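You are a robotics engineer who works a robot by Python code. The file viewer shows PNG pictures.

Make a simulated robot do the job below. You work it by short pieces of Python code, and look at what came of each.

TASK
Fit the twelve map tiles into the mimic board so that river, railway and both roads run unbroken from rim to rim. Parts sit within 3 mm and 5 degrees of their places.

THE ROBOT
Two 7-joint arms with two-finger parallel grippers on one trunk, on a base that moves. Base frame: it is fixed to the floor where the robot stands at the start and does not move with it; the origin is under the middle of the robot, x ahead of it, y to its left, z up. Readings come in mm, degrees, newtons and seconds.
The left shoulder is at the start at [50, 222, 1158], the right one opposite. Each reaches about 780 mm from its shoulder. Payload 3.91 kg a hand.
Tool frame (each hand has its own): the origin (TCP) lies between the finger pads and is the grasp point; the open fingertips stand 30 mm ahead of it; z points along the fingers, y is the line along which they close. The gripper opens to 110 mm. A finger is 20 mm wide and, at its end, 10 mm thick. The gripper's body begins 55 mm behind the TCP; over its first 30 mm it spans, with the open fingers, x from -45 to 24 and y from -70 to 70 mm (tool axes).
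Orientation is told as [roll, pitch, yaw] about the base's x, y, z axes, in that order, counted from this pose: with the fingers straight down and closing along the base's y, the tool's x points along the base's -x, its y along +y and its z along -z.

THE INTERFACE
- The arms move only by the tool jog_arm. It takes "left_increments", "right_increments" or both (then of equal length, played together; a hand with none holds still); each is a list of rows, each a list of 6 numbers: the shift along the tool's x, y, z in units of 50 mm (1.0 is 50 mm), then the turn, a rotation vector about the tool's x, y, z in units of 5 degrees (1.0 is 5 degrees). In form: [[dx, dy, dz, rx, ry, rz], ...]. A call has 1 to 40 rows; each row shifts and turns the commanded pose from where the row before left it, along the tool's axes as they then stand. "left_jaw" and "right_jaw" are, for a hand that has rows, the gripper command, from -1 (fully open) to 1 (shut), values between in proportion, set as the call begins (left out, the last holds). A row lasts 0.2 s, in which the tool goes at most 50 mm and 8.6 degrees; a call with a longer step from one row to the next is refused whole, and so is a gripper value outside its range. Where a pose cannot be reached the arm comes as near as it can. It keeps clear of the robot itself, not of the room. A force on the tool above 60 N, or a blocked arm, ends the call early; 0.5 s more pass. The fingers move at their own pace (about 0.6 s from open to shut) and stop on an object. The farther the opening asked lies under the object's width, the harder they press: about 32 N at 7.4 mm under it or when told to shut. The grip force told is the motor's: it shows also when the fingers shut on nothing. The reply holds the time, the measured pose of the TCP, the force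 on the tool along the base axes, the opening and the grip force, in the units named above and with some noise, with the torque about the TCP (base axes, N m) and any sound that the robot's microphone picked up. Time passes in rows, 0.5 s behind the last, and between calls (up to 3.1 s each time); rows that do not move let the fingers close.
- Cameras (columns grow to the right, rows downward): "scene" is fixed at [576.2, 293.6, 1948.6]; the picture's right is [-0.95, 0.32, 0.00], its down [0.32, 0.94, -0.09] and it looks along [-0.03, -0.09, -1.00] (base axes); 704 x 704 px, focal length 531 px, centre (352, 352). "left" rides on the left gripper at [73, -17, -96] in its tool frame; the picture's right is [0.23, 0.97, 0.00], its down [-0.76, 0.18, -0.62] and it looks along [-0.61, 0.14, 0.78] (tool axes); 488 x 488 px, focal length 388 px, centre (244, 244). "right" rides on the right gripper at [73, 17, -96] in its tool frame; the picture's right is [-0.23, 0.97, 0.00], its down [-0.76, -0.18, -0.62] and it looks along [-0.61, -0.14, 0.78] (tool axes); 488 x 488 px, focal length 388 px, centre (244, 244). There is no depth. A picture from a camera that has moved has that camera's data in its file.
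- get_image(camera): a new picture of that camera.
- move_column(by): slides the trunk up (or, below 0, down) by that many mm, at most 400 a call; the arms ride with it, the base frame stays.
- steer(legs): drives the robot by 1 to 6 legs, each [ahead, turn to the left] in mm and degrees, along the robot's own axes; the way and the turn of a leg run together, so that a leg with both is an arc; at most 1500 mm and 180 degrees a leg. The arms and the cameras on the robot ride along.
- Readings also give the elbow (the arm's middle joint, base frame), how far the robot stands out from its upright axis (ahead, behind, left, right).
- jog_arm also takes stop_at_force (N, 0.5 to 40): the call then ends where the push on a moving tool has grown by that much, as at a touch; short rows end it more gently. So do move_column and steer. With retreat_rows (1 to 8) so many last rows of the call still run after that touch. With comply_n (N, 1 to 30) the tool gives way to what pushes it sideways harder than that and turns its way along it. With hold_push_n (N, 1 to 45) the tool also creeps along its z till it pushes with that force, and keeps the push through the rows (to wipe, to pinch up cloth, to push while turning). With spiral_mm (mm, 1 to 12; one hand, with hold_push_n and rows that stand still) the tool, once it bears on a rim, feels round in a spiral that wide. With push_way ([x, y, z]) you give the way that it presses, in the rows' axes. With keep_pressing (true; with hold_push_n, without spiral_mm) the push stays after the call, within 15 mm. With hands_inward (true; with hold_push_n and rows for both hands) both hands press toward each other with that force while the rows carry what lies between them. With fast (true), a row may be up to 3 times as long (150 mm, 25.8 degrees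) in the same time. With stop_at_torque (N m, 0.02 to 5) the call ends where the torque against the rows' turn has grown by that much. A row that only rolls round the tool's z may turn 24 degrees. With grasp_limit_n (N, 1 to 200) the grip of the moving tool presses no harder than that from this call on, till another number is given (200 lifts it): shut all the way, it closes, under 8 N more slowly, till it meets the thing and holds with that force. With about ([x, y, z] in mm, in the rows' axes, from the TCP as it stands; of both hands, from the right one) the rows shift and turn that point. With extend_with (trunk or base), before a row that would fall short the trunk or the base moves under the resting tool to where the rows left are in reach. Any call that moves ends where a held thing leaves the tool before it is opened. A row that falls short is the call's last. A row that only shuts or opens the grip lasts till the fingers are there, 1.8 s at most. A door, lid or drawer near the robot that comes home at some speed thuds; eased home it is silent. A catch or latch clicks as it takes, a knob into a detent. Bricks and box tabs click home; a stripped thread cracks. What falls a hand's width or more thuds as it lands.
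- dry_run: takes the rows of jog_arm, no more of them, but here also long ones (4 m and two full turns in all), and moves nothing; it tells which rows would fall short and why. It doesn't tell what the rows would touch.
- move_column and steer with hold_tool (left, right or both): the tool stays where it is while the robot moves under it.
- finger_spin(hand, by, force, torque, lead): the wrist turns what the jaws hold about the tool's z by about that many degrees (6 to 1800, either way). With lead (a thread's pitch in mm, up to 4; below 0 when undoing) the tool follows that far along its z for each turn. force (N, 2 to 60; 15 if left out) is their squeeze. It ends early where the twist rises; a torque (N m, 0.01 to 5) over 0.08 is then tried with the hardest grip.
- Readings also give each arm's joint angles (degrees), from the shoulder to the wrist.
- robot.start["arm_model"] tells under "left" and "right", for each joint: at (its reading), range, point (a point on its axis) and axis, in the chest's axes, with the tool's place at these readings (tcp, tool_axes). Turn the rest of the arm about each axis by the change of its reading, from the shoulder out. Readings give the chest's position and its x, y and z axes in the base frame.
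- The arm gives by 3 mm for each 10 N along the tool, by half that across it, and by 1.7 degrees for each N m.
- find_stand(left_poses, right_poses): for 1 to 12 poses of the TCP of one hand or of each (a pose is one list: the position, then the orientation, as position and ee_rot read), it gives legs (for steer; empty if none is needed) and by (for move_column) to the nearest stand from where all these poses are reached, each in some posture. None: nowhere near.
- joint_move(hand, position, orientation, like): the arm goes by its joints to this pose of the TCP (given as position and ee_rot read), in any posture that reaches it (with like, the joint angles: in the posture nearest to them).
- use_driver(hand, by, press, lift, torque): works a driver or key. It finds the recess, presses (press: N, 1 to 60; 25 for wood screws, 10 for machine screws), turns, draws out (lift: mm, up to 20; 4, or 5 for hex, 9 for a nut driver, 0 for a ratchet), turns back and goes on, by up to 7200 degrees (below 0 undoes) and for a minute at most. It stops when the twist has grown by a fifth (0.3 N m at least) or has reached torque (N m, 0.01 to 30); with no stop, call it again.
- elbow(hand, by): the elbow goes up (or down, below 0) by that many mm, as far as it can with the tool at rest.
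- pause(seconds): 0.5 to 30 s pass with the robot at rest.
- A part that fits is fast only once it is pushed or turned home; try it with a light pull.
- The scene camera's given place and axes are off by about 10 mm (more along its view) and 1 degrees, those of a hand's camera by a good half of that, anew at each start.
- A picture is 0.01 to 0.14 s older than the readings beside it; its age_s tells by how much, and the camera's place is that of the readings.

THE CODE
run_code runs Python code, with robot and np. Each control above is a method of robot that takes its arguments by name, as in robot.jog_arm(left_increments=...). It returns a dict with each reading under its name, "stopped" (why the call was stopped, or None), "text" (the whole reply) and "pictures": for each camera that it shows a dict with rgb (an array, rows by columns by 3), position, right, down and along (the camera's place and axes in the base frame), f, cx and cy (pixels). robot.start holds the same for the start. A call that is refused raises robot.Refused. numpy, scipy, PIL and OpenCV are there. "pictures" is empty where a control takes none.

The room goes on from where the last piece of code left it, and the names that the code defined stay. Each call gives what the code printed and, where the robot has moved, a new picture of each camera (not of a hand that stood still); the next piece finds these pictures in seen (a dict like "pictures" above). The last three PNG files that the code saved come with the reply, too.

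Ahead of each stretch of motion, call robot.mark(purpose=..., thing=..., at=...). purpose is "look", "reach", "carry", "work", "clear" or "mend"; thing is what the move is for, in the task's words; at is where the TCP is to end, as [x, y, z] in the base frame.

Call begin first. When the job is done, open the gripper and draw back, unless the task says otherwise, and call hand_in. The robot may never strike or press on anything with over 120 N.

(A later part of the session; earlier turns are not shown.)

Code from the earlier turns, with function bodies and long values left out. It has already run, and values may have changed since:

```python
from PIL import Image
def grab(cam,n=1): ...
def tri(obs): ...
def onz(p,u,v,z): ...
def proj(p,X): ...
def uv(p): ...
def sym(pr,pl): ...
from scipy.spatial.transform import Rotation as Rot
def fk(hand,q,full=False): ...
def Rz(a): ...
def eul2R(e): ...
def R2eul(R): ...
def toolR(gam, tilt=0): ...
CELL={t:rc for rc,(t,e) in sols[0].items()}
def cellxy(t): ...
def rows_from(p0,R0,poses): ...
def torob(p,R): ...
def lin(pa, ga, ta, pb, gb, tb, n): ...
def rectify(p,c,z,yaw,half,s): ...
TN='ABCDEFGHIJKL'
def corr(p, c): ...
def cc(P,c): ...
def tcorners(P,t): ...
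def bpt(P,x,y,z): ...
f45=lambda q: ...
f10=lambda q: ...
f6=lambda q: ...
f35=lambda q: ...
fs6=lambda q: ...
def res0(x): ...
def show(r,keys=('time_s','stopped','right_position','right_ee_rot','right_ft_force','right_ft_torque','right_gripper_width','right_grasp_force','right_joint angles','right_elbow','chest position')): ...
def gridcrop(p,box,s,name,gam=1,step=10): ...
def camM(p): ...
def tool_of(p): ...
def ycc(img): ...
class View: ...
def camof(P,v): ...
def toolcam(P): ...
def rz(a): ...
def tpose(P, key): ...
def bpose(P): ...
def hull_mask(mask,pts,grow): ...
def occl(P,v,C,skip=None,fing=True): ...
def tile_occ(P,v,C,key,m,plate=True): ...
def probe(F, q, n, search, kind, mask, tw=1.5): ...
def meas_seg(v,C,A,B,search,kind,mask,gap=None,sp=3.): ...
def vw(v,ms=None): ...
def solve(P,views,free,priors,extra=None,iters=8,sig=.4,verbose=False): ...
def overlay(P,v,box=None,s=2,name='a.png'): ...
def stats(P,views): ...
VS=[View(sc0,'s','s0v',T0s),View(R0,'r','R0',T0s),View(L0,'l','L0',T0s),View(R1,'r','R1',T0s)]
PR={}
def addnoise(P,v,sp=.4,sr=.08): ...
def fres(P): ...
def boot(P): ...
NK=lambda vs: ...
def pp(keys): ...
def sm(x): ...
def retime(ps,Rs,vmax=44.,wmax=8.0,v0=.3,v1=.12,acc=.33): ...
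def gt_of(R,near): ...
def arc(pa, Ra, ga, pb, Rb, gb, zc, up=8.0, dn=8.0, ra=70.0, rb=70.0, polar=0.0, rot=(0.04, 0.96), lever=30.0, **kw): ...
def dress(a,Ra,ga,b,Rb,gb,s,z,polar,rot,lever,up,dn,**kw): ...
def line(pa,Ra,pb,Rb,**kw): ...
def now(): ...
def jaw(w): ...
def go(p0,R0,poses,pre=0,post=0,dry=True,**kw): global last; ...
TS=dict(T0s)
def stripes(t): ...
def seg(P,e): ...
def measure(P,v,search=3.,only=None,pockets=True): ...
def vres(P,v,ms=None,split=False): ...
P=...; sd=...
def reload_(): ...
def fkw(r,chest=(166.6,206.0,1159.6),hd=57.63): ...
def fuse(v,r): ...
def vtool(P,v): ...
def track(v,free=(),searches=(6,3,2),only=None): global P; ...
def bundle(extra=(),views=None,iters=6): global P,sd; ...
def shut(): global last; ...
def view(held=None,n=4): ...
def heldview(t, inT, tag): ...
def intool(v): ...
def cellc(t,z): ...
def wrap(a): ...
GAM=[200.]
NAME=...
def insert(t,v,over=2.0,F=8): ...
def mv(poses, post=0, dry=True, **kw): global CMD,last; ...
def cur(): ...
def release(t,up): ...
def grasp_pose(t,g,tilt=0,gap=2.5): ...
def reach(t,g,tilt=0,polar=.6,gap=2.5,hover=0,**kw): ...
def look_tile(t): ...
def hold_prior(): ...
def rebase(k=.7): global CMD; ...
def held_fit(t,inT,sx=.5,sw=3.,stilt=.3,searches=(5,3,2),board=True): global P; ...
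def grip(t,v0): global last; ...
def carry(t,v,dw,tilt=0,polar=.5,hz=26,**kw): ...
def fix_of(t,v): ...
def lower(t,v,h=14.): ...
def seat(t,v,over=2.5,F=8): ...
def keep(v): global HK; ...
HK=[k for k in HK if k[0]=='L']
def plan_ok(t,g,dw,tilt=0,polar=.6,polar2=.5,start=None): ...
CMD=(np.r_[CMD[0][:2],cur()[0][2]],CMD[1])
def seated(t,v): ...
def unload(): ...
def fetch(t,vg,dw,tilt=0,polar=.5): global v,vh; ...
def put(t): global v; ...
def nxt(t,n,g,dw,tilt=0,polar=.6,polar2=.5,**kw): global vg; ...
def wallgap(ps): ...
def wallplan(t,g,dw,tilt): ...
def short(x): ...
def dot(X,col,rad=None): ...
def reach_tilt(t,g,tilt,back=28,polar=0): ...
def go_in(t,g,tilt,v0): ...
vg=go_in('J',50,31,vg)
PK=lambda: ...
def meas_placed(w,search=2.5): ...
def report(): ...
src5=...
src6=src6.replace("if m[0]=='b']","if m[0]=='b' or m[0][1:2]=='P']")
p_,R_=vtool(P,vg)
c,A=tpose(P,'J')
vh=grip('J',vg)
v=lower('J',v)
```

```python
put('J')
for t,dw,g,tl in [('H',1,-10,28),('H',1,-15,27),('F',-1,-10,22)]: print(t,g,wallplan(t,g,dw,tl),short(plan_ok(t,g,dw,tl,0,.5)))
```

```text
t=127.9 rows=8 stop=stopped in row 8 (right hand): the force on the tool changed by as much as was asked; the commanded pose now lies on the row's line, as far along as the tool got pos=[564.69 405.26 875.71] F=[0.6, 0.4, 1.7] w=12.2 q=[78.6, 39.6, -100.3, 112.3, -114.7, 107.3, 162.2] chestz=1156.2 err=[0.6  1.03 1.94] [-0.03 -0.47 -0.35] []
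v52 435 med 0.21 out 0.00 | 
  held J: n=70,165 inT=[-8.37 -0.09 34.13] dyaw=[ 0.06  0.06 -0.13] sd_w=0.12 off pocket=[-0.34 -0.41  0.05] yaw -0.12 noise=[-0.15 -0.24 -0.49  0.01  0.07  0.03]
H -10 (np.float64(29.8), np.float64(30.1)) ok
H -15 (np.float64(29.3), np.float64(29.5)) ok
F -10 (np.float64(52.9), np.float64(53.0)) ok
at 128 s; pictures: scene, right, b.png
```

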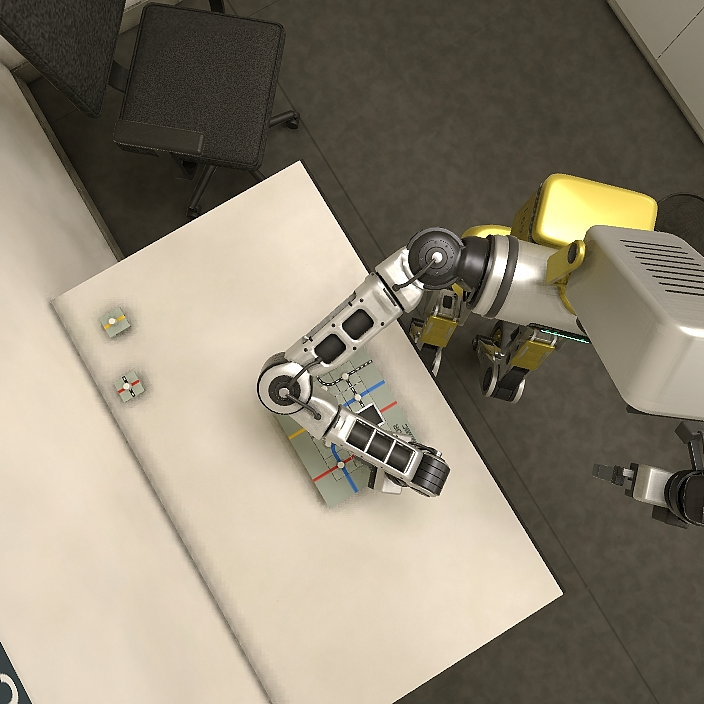

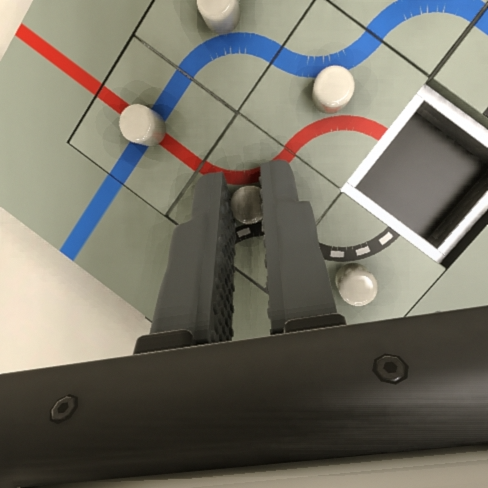

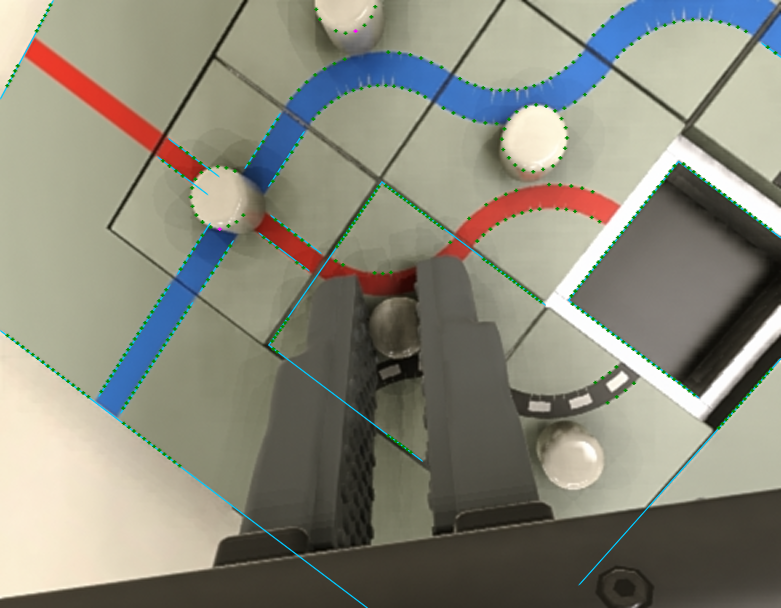

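```python
def corner(t,g,v):
    p,R=vtool(P,v); low=p+R@np.array([-10,0,30.]); top=tpose(P,t)[0]; print('low corner over face',low[2]-top[2],'short of axis',(top-low)@rz(g)[:,0])
nxt('J','H',-12,1,tilt=27,polar=0,polar2=.5,gap=2.8); corner('H',-12,vg)
```

```text
(17, 18, 'every row is in reach')
t=128.4 rows=1 stop=None pos=[563.69 404.39 875.36] F=[-0.1, -0.1, -0.8] w=36.2 q=[78.5, 39.5, -100.2, 112.3, -114.7, 107.4, 162.3] chestz=1156.3 err=[-0.4   0.16 -0.34] [-0.01 -0.46 -0.35] []
t=132.1 rows=17 stop=None pos=[994.29 124.42 854.68] F=[-0.4, -0.6, -0.1] w=36.2 q=[72.4, 78.4, -100.1, 50.6, -97.4, 47.6, 51.5] chestz=1159.7 err=[ 1.31  2.29 -1.43] [-0.03  0.1   0.14] []
v53 97 med 0.15 out 0.01 | 
tile in tool [-7.97  1.94 32.29] yaw 12.26
low corner over face 1.1243044405248384 short of axis 2.8498888463122913
at 132 s; pictures: scene, right, a.png
```

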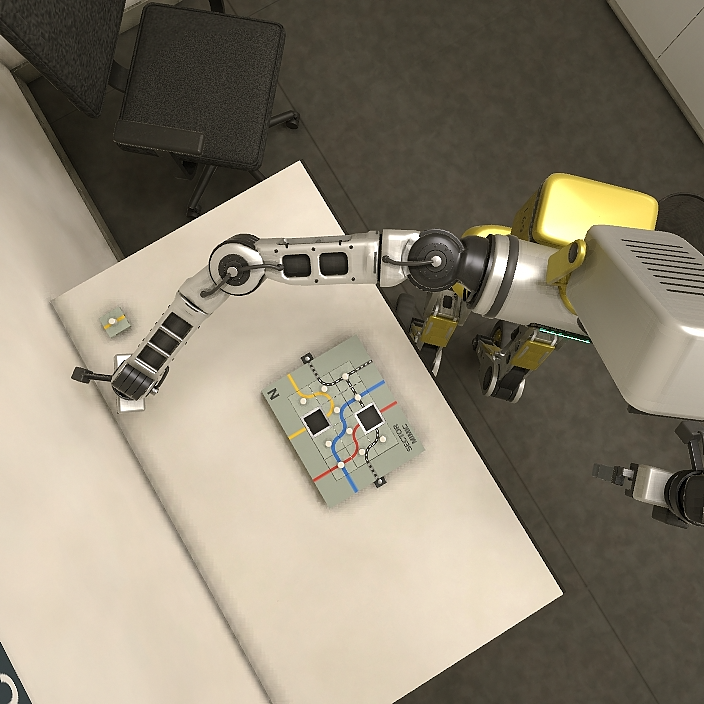

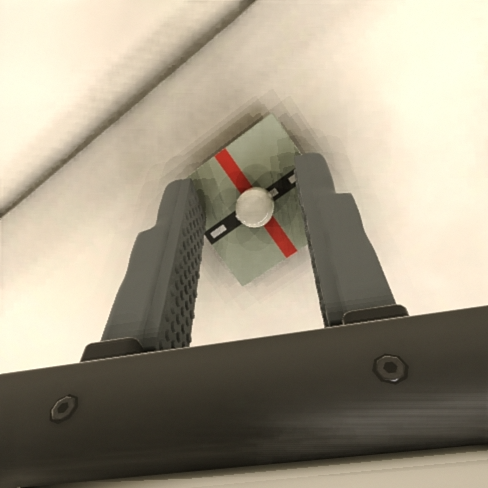

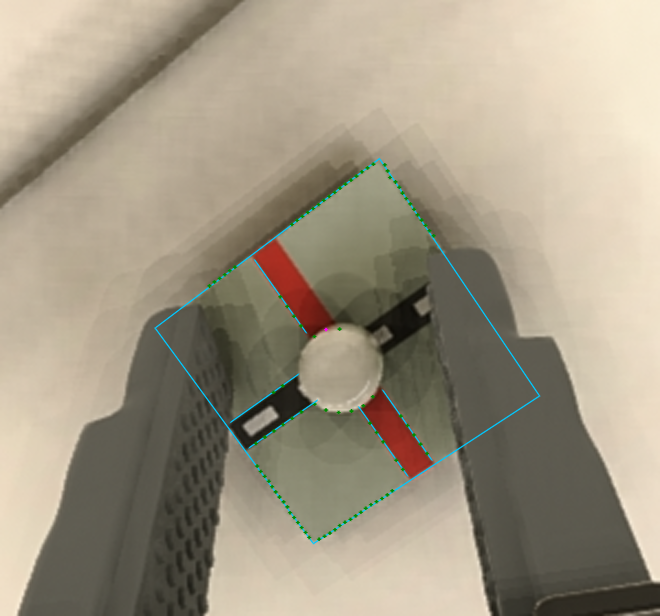

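```python
fetch('H',vg,1,tilt=27,polar=.5)
```

```text
t=132.7 rows=1 stop=None pos=[994.21 124.44 855.02] F=[0.8, -0.3, 0.7] w=12.0 q=[72.5, 78.4, -100.0, 50.7, -97.5, 47.7, 51.6] chestz=1159.7 err=[ 0.31  0.71 -0.09] [-0.08  0.    0.05] []
v54 67 med 0.18 out 0.04 | 
  held H: n=67,0 inT=[-7.8   0.01 32.29] dyaw=[ 0.03 -0.06  0.96] sd_w=0.18 off pocket=[ 405.51 -315.44  -18.95] yaw 0.41 noise=[-0.  0. -0. -0.  0. -0.]
t=136.6 rows=18 stop=None pos=[528.85 341.57 900.82] F=[0.4, 0.2, 0.6] w=12.0 q=[80.5, 49.6, -102.0, 136.5, -118.3, 106.6, 157.7] chestz=1157.2 err=[-0.07 -0.72  0.85] [-0.03  0.02  0.41] []
v55 576 med 0.13 out 0.03 | 
  held H: n=70,127 inT=[-8.04  0.04 32.21] dyaw=[0.12 0.07 0.37] sd_w=0.16 off pocket=[-0.91 -0.45 26.4 ] yaw 0.74 noise=[-0.48  0.01 -0.42 -0.06  0.03 -0.09]
t=137.7 rows=4 stop=None pos=[528.85 342.99 888.39] F=[-0.2, 0.4, -1.0] w=12.0 q=[78.8, 49.1, -102.9, 135.0, -120.3, 105.6, 158.3] chestz=1157.2 err=[-0.88 -0.03  0.81] [-0.02  0.08  0.27] []
v56 536 med 0.14 out 0.03 | 
  held H: n=72,124 inT=[-8.    0.02 32.18] dyaw=[0.13 0.07 0.29] sd_w=0.14 off pocket=[-0.11  0.34 14.06] yaw -0.15 noise=[ 0.12 -0.43 -0.36 -0.01 -0.03 -0.02]
at 138 s; pictures: scene, right, b.png, a.png
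```

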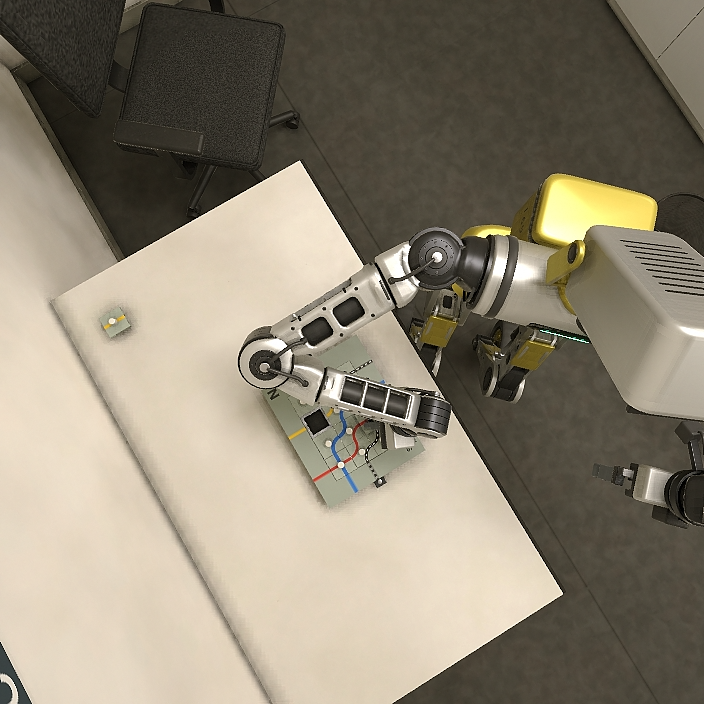

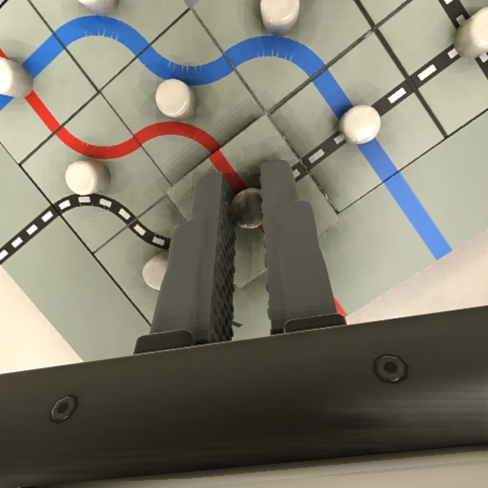

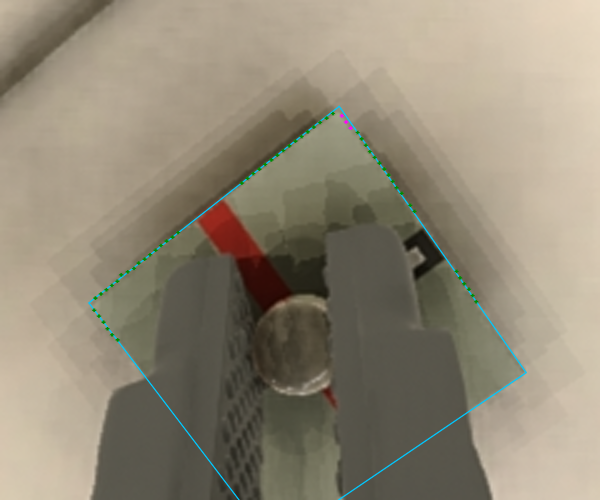

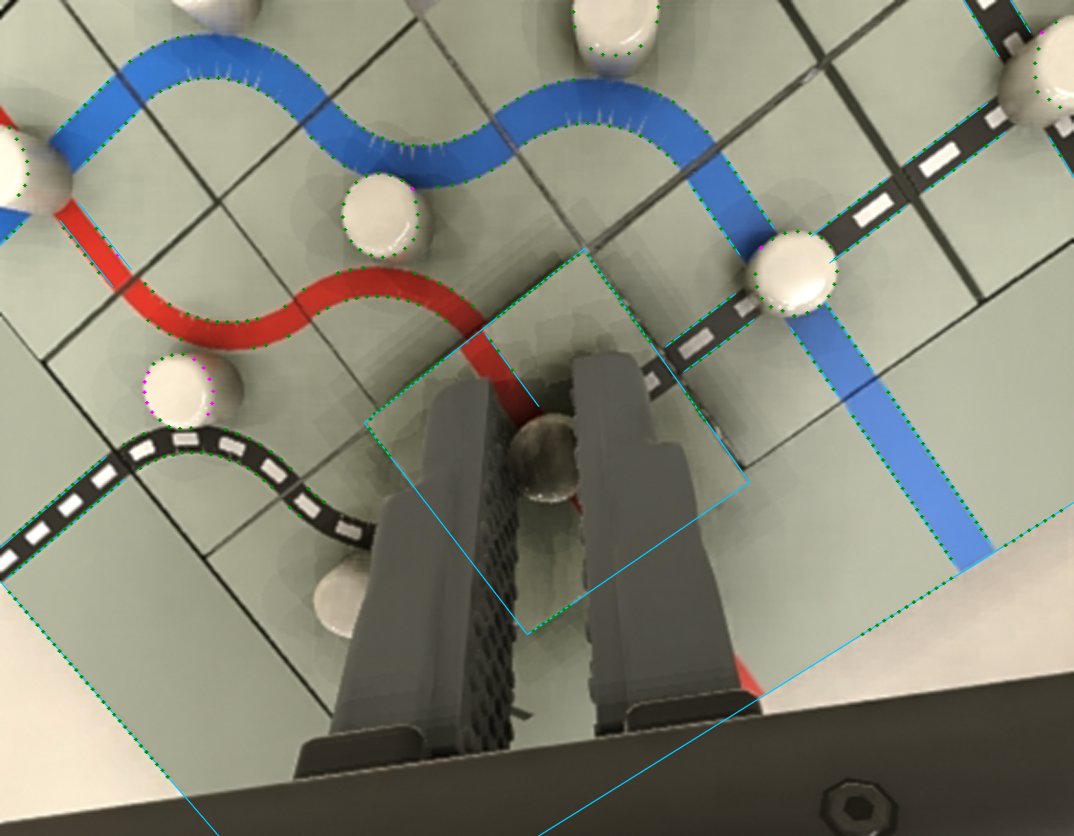

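```python
put('H'); print(wallplan('F',-12,-1,24))
nxt('H','F',-12,-1,tilt=24,polar=.3,polar2=.3,gap=3.4); corner('F',-12,vg)
```

```text
t=140.0 rows=8 stop=stopped in row 8 (right hand): the force on the tool changed by as much as was asked; the commanded pose now lies on the row's line, as far along as the tool got pos=[529.58 342.04 874.51] F=[1.0, -0.2, 0.3] w=12.0 q=[77.1, 48.7, -104.1, 133.9, -122.8, 104.6, 158.4] chestz=1157.1 err=[-0.33 -0.66  3.5 ] [-0.04 -0.01  0.14] []
v57 471 med 0.15 out 0.05 | 
  held H: n=71,103 inT=[-8.25 -0.06 32.32] dyaw=[-0.14  0.16 -0.2 ] sd_w=0.15 off pocket=[-0.27  0.36  0.5 ] yaw -0.63 noise=[-0.7   0.44  0.17 -0.03 -0.07 -0.02]
(np.float64(59.0), np.float64(59.1))
(19, 17, 'every row is in reach')
t=140.6 rows=1 stop=None pos=[529.53 342.02 874.41] F=[-0.1, -0.5, 0.3] w=35.9 q=[77.1, 48.7, -104.1, 133.9, -122.8, 104.6, 158.5] chestz=1157.1 err=[-0.38 -0.68 -0.1 ] [-0.02 -0.07  0.17] []
t=144.9 rows=19 stop=None pos=[986.23 -20.18 854.83] F=[-0.1, -0.1, 0.2] w=35.9 q=[74.4, 88.1, -112.7, 41.9, -69.9, 42.8, 22.9] chestz=1154.8 err=[-0.13  0.14 -2.09] [ 0.01  0.28 -0.17] []
v58 88 med 0.12 out 0.02 | 
tile in tool [-6.68 -1.12 32.29] yaw 13.76
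low corner over face 0.7636421019441286 short of axis 3.961914985618273
at 145 s; pictures: scene, right, b.png, a.png
```

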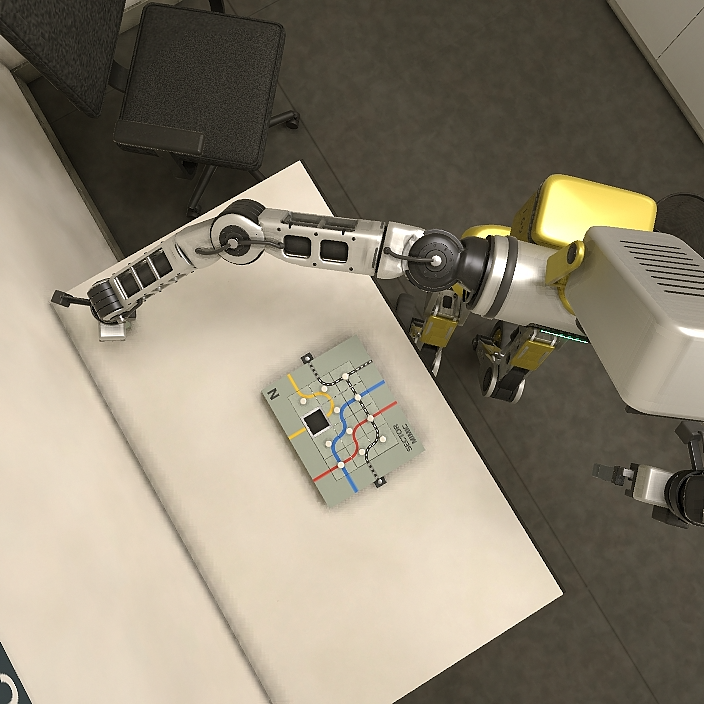

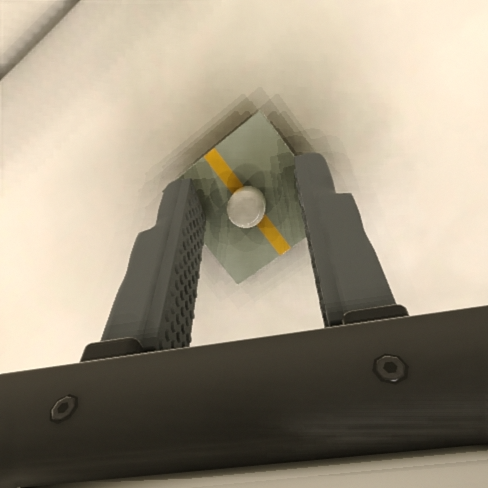

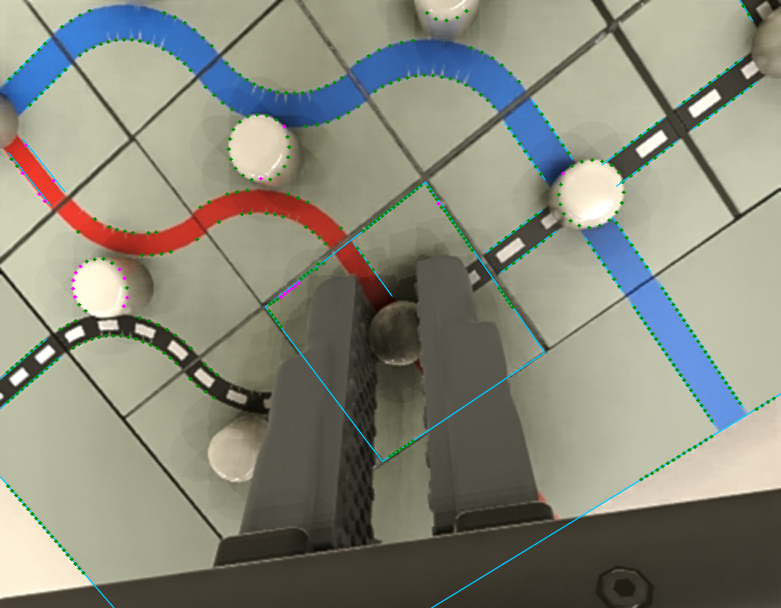

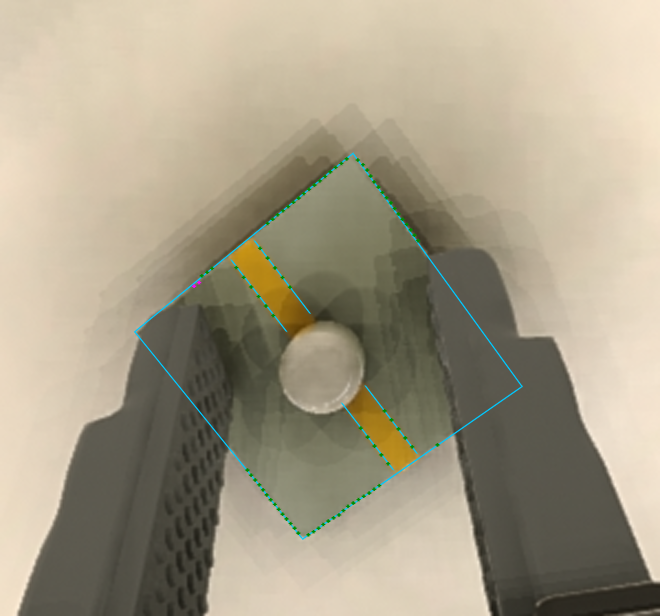

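```python
bundle(HK+PK(),iters=4); hold_prior()
fetch('F',vg,-1,tilt=24,polar=.3)
```

```text
v52 365 med 0.08 out 0.00 | v53 97 med 0.15 out 0.01 | v55 506 med 0.07 out 0.01 | v56 464 med 0.07 out 0.01 | v57 400 med 0.09 out 0.01 | 
t=145.4 rows=1 stop=None pos=[986.07 -20.4  854.94] F=[-0.1, 1.1, 3.0] w=12.1 q=[74.4, 88.2, -112.7, 41.9, -70.0, 42.7, 23.0] chestz=1154.8 err=[-0.2  -0.19 -0.51] [-0.09  0.06 -0.11] []
v59 75 med 0.14 out 0.03 | 
  held F: n=75,0 inT=[-6.6   0.17 32.3 ] dyaw=[-0.04 -0.03  0.25] sd_w=0.17 off pocket=[ 264.79 -404.7   -19.26] yaw 1.19 noise=[-0.  0. -0.  0.  0. -0.]
t=148.9 rows=17 stop=None pos=[636.82 316.67 901.  ] F=[-0.1, -1.4, 0.1] w=12.1 q=[82.1, 71.4, -100.5, 129.5, -121.5, 93.8, 132.0] chestz=1159.2 err=[-1.52  0.84  0.79] [ 0.02  0.06 -0.04] []
v60 437 med 0.24 out 0.07 | 
  held F: n=67,196 inT=[-6.7   0.05 32.28] dyaw=[ 0.05 -0.1   0.05] sd_w=0.14 off pocket=[-1.39  1.14 27.54] yaw 0.08 noise=[-0.06 -0.22  0.76 -0.02  0.08  0.01]
t=150.1 rows=4 stop=None pos=[639.26 315.41 887.42] F=[0.8, -0.5, -0.3] w=12.1 q=[80.3, 71.3, -101.3, 128.4, -123.6, 91.9, 132.2] chestz=1159.3 err=[-0.69  0.38  0.75] [0.01 0.02 0.08] []
v61 403 med 0.24 out 0.07 | 
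  held F: n=67,164 inT=[-6.71  0.17 32.23] dyaw=[0.11 0.02 0.26] sd_w=0.13 off pocket=[ 0.83 -0.16 13.07] yaw 0.34 noise=[-0.02  0.34 -0.19  0.03  0.05  0.02]
at 150 s; pictures: scene, right, b.png, a.png
```

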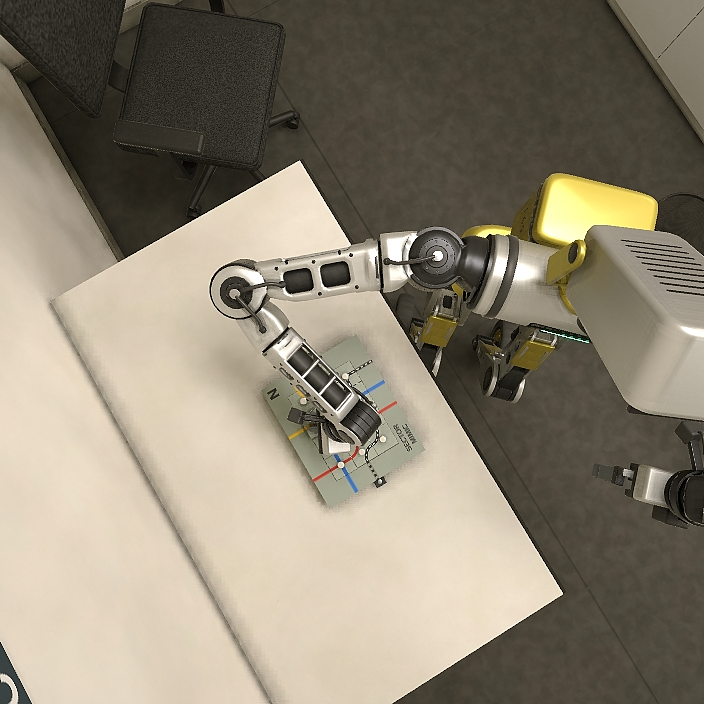

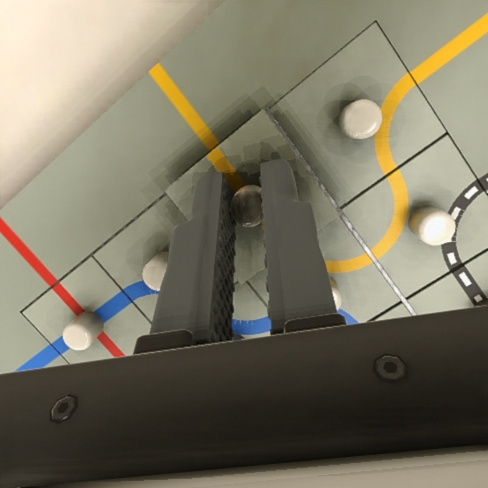

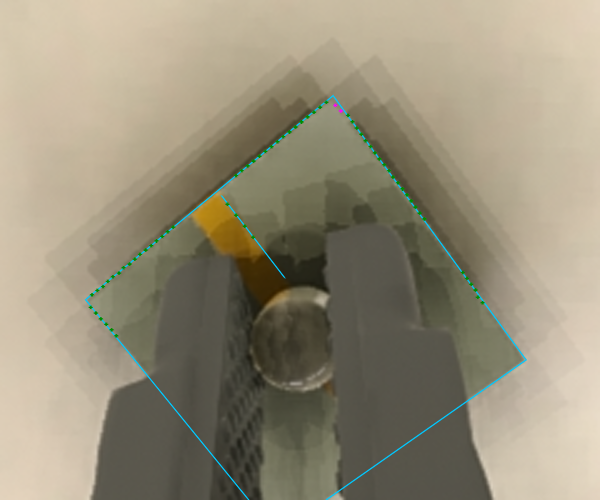

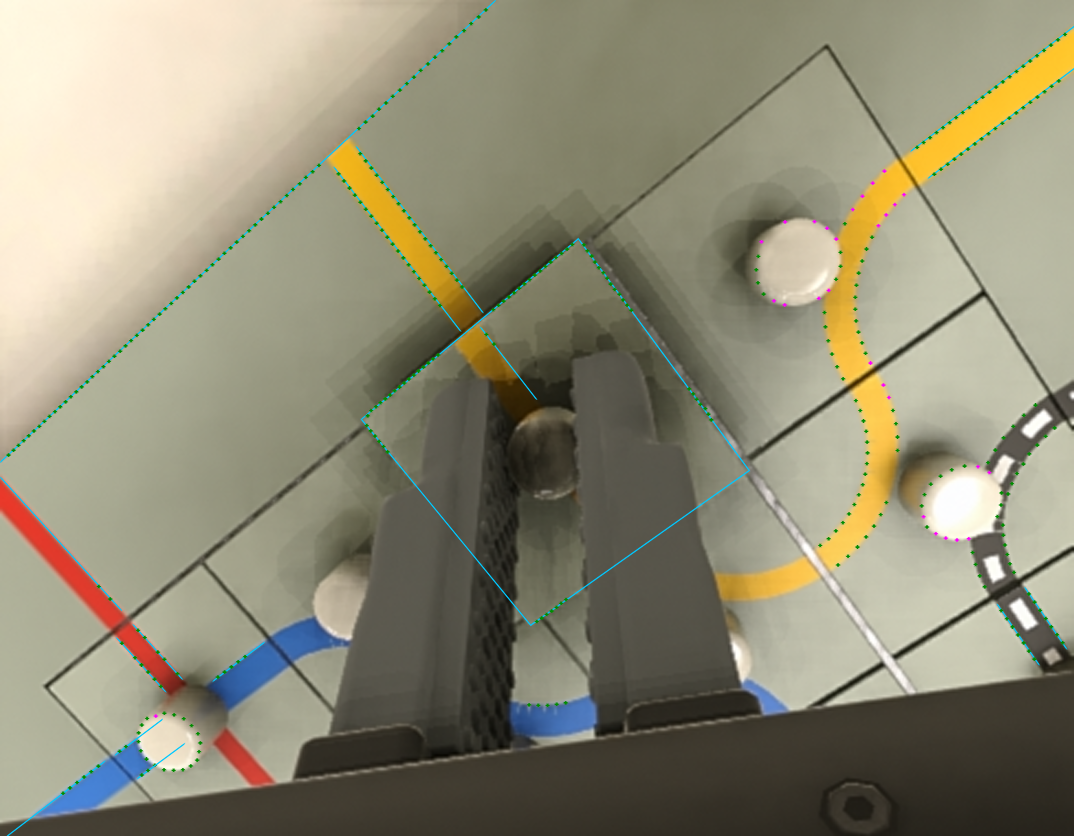

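```python
P,s_=solve(P,[VS[-1],v],NK([VS[-1],v])+v.hk+[t+'P'+k for t in 'KI' for k in 'xyzw'],PR,[v.ex]); stats(P,[v])
print('off',rz(-P['byaw'])@(tpose(P,v.key)[0]-cellc('F',P['zb'])),wrap(P[v.key+'w']-P['byaw'])); report()
put('F')
```

```text
v61 403 med 0.11 out 0.01 | 
off [ 0.86 -0.27 13.09] 0.349651688278243
A (2, 0) [-0.37 -0.58  0.1 ] 0.36 sd [0.12, 0.13, 0.26, 0.18]
B (1, 2) [0.35 0.39 0.08] 0.01 sd [0.08, 0.08, 0.25, 0.04]
C (2, 3) [ 0.15 -0.3   0.14] -0.06 sd [0.09, 0.12, 0.28, 0.07]
D (2, 2) [-0.19  0.29  0.11] 0.44 sd [0.08, 0.08, 0.26, 0.04]
E (0, 1) [-0.32  0.3   0.05] 0.06 sd [0.09, 0.09, 0.26, 0.11]
G (0, 0) [-0.37  0.2   0.12] -0.3 sd [0.1, 0.1, 0.29, 0.06]
H (2, 1) [-0.1   0.   -0.33] 0.01 sd [2.0, 2.0, 2.0, 3.0]
I (1, 3) [ 0.21 -0.32 -0.35] -0.08 sd [2.0, 2.0, 2.0, 3.0]
J (1, 0) [-0.32 -0.27 -0.33] -0.04 sd [0.11, 0.2, 0.42, 0.09]
K (0, 3) [ 0.44 -0.16  0.94] 0.08 sd [0.28, 0.27, 0.54, 0.18]
L (1, 1) [-0.08  0.19  0.1 ] -0.18 sd [0.08, 0.08, 0.25, 0.04]
t=152.4 rows=8 stop=stopped in row 8 (right hand): the force on the tool changed by as much as was asked; the commanded pose now lies on the row's line, as far along as the tool got pos=[638.7  315.44 874.8 ] F=[1.5, 1.0, 0.3] w=12.1 q=[78.5, 70.2, -102.0, 127.4, -125.4, 91.0, 133.7] chestz=1159.2 err=[-0.36  0.3   3.72] [ 0.06 -0.19 -0.02] []
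v62 364 med 0.15 out 0.01 | 
  held F: n=66,160 inT=[-7.1   0.01 32.33] dyaw=[-0.14  0.14 -0.13] sd_w=0.15 off pocket=[-0.4   0.03  0.35] yaw -0.44 noise=[-0.54  0.01 -0.05  0.02  0.07  0.07]
at 152 s; pictures: scene, right, b.png
```

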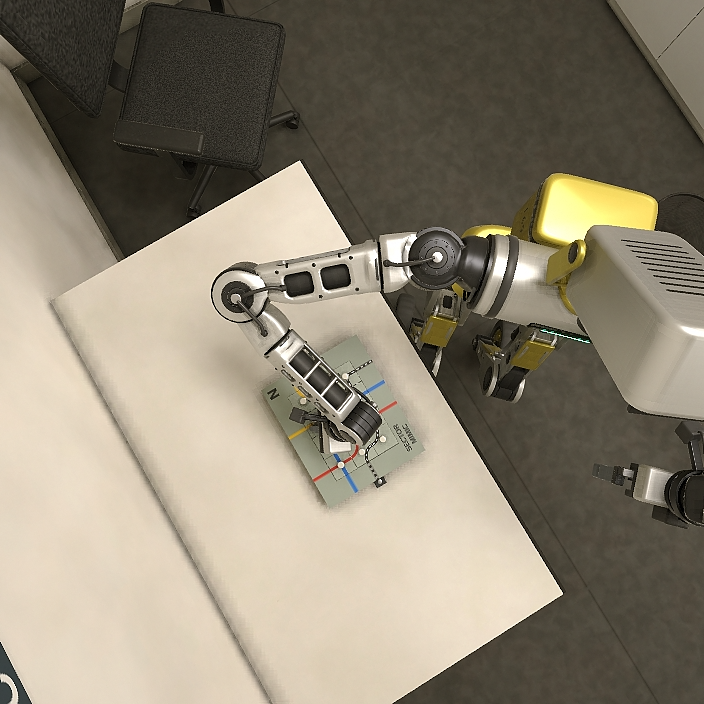

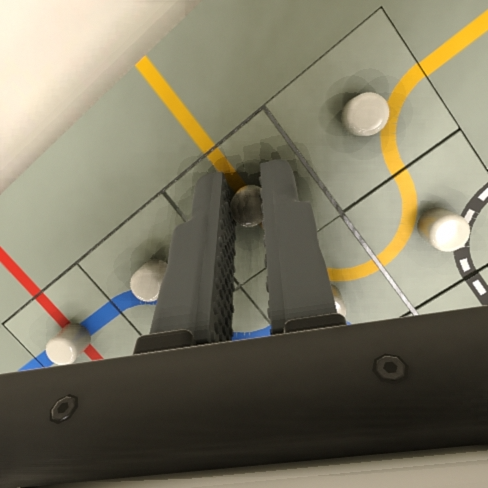

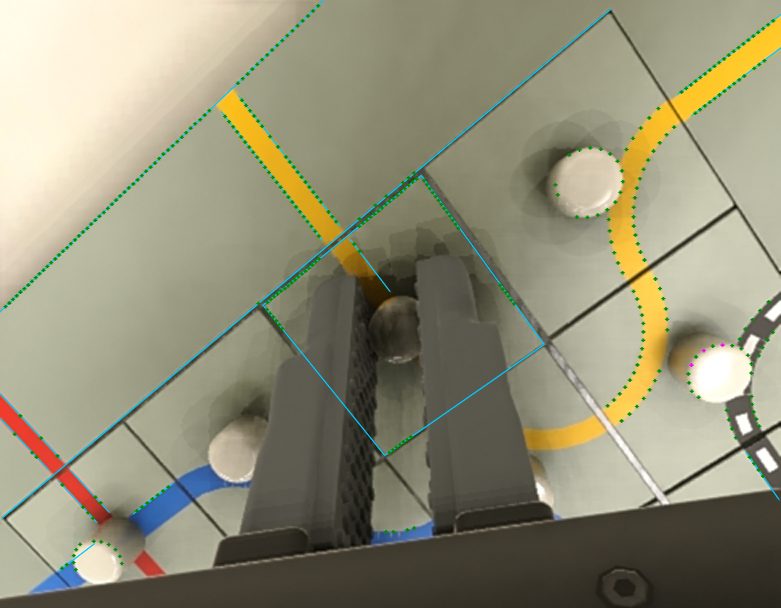

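```python
release('F',unload())
p0,Ra=CMD; pb=np.array([700.,90.,1040.]); Rb=toolR(GAM[0],10)
a=p0+Ra[:,2]*30; b=pb+Rb[:,2]*30; tau=np.linspace(0,1,200); s=np.clip((tau-.15)/.85,0,1)**2
ps=dress(a,Ra,GAM[0],b,Rb,GAM[0],s,a[2]+(b[2]-a[2])*(1-(1-tau)**1.4),0,(0,1),30,30,0)
k=next(i for i,(p,R) in enumerate(ps) if p[2]>p0[2]+35)
robot.mark(purpose='clear',thing='mimic board',at=[float(x) for x in pb])
mv(ps)
v=view(); v.placed=True
for s_ in (5,3,2):
    measure(P,v,s_); v.meas=[m for m in v.meas if not(m[0][1:2]=='P' and m[1][0] in 'tu')]; P,_=solve(P,[v],NK([v]),PR)
VS.append(v)
sc,_=grab('scene',10); vs=View(sc,'s','sEnd',TS); vs.placed=True; measure(P,vs,1.5); vs.meas=[m for m in vs.meas if not(m[0][1:2]=='P' and m[1][0] in 'tu')]; VS.append(vs)
bundle(HK+PK(),iters=5); report()
Image.fromarray(rectify({**sc,**camof(P,vs)},np.array([P['bx'],P['by']]),P['zb'],P['byaw'],165,3.4)).save('a.png')
```

```text
t=152.9 rows=1 stop=None pos=[638.58 315.27 874.7 ] F=[-0.6, 0.2, 0.5] w=36.3 q=[78.5, 70.2, -102.0, 127.5, -125.4, 91.0, 133.7] chestz=1159.2 err=[-0.48  0.12 -0.1 ] [ 0.01 -0.12 -0.03] []
t=155.5 rows=11 stop=None pos=[ 697.6    89.73 1040.24] F=[-0.5, 0.3, -0.6] w=36.3 q=[87.1, 125.6, -73.1, 127.3, -89.3, 97.7, 72.7] chestz=1157.2 err=[-2.4  -0.27  0.24] [-0.08  0.16  0.13] []
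v60 370 med 0.09 out 0.01 | v61 336 med 0.09 out 0.01 | v62 298 med 0.11 out 0.01 | v63 190 med 0.10 out 0.01 | sEnd 685 med 0.17 out 0.00 | 
A (2, 0) [-0.37 -0.57  0.09] 0.35 sd [0.12, 0.12, 0.25, 0.17]
B (1, 2) [0.36 0.38 0.07] 0.02 sd [0.07, 0.07, 0.24, 0.04]
C (2, 3) [ 0.11 -0.41 -0.05] -0.08 sd [0.09, 0.1, 0.26, 0.06]
D (2, 2) [-0.19  0.28  0.08] 0.44 sd [0.08, 0.08, 0.25, 0.04]
E (0, 1) [-0.31  0.3   0.04] 0.07 sd [0.09, 0.09, 0.24, 0.1]
F (0, 2) [-0.65 -0.05  0.25] -0.29 sd [0.47, 0.23, 0.36, 0.36]
G (0, 0) [-0.33  0.22  0.02] -0.3 sd [0.09, 0.09, 0.25, 0.05]
H (2, 1) [-0.53  0.26 -0.29] -0.22 sd [0.49, 0.25, 2.0, 0.62]
I (1, 3) [ 0.3  -0.33 -0.12] -0.07 sd [0.14, 0.11, 0.41, 0.08]
J (1, 0) [-0.39 -0.4  -0.07] -0.04 sd [0.09, 0.12, 0.29, 0.09]
K (0, 3) [ 0.36 -0.39  0.02] 0.03 sd [0.09, 0.09, 0.26, 0.11]
L (1, 1) [-0.07  0.19  0.08] -0.17 sd [0.08, 0.07, 0.24, 0.04]
at 156 s; pictures: scene, right, a.png
```

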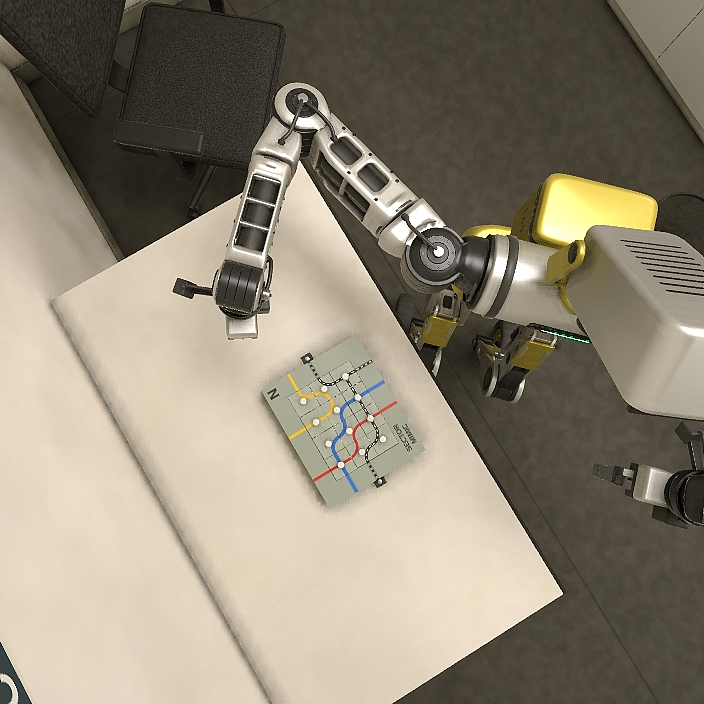

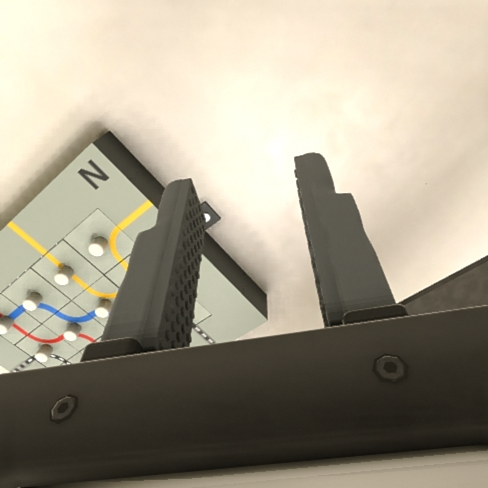

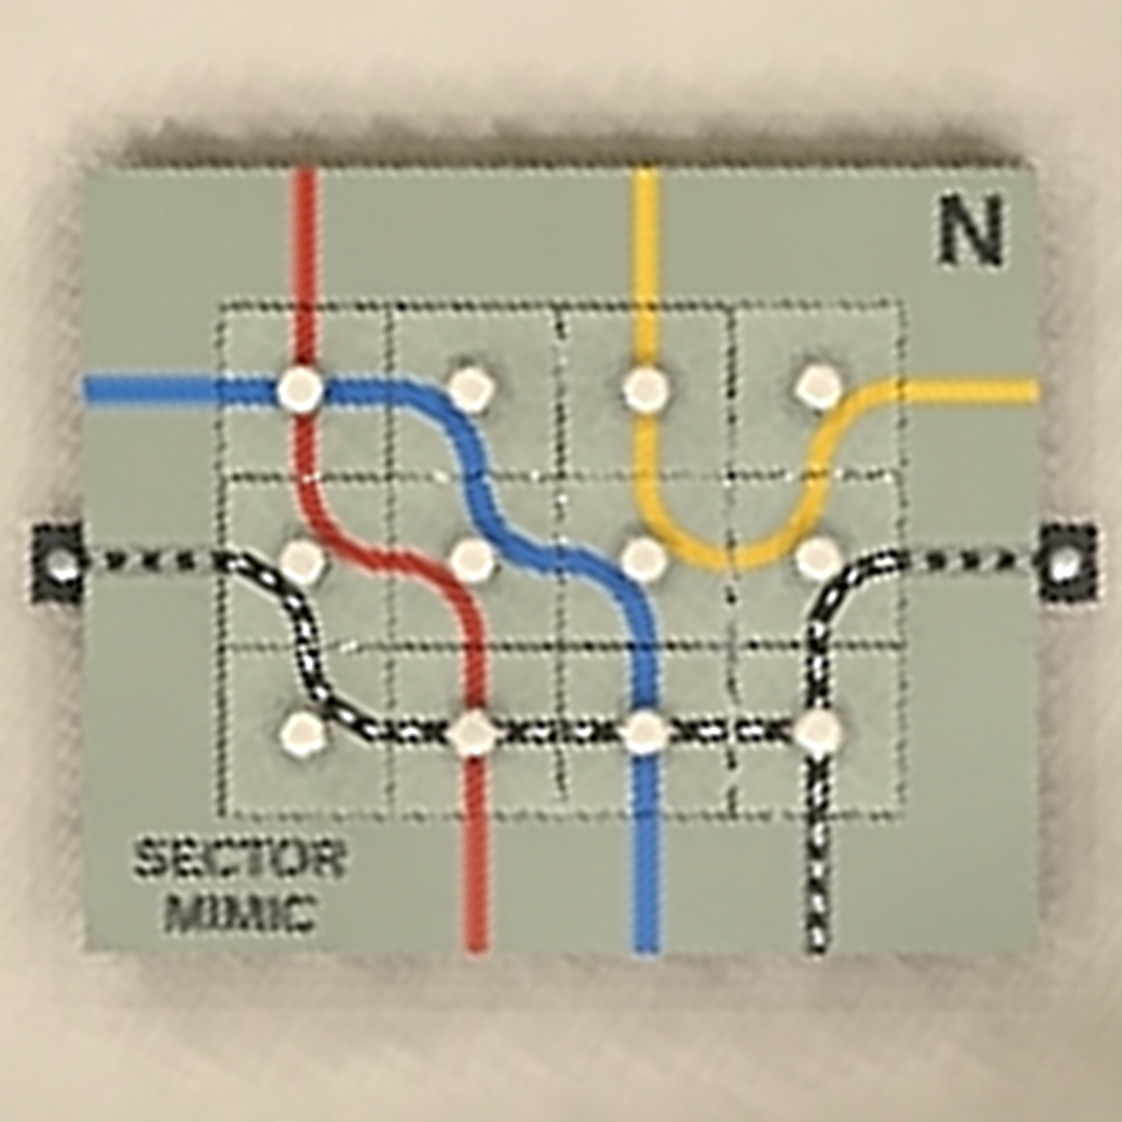

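```python
robot.mark(purpose='clear',thing='mimic board',at=[float(x) for x in CMD[0]])
mv([CMD],right_jaw=-1.0,dry=False)
```

```text
t=156.3 rows=1 stop=None pos=[ 697.82   89.73 1040.23] F=[0.9, 0.7, -0.4] w=109.8 q=[87.1, 125.5, -73.2, 127.3, -89.4, 97.7, 72.7] chestz=1157.3 err=[-2.18 -0.27  0.23] [-0.08  0.16  0.12] []
at 156 s; pictures: scene, right
```

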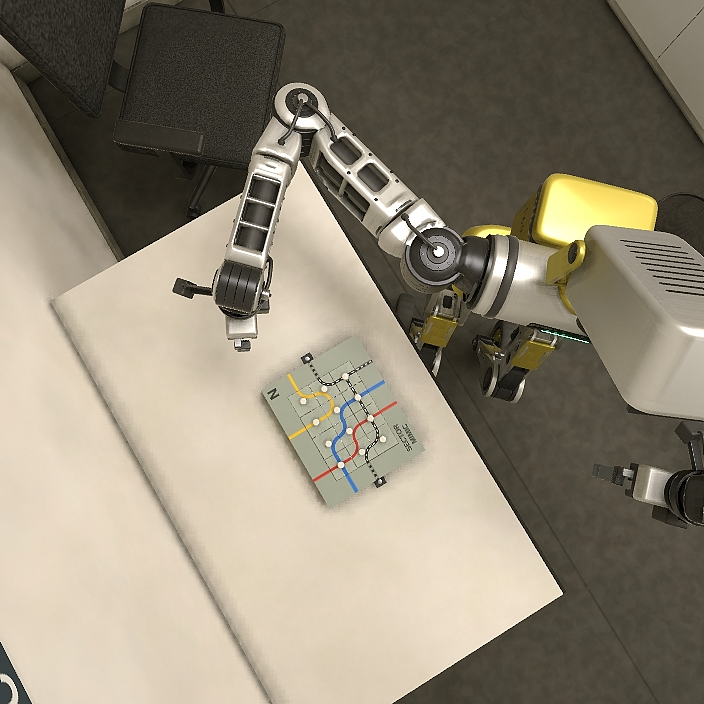

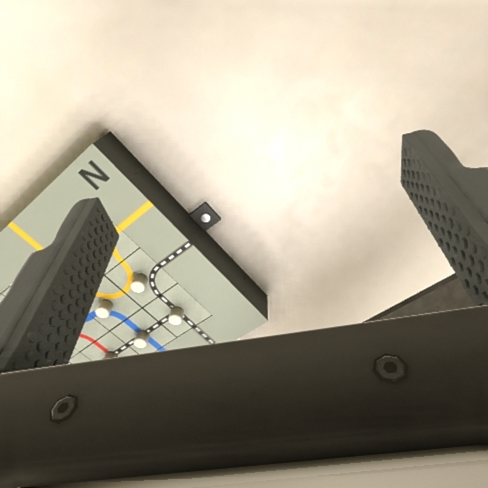

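Request:
hand_in()

```text
Handed in.
```

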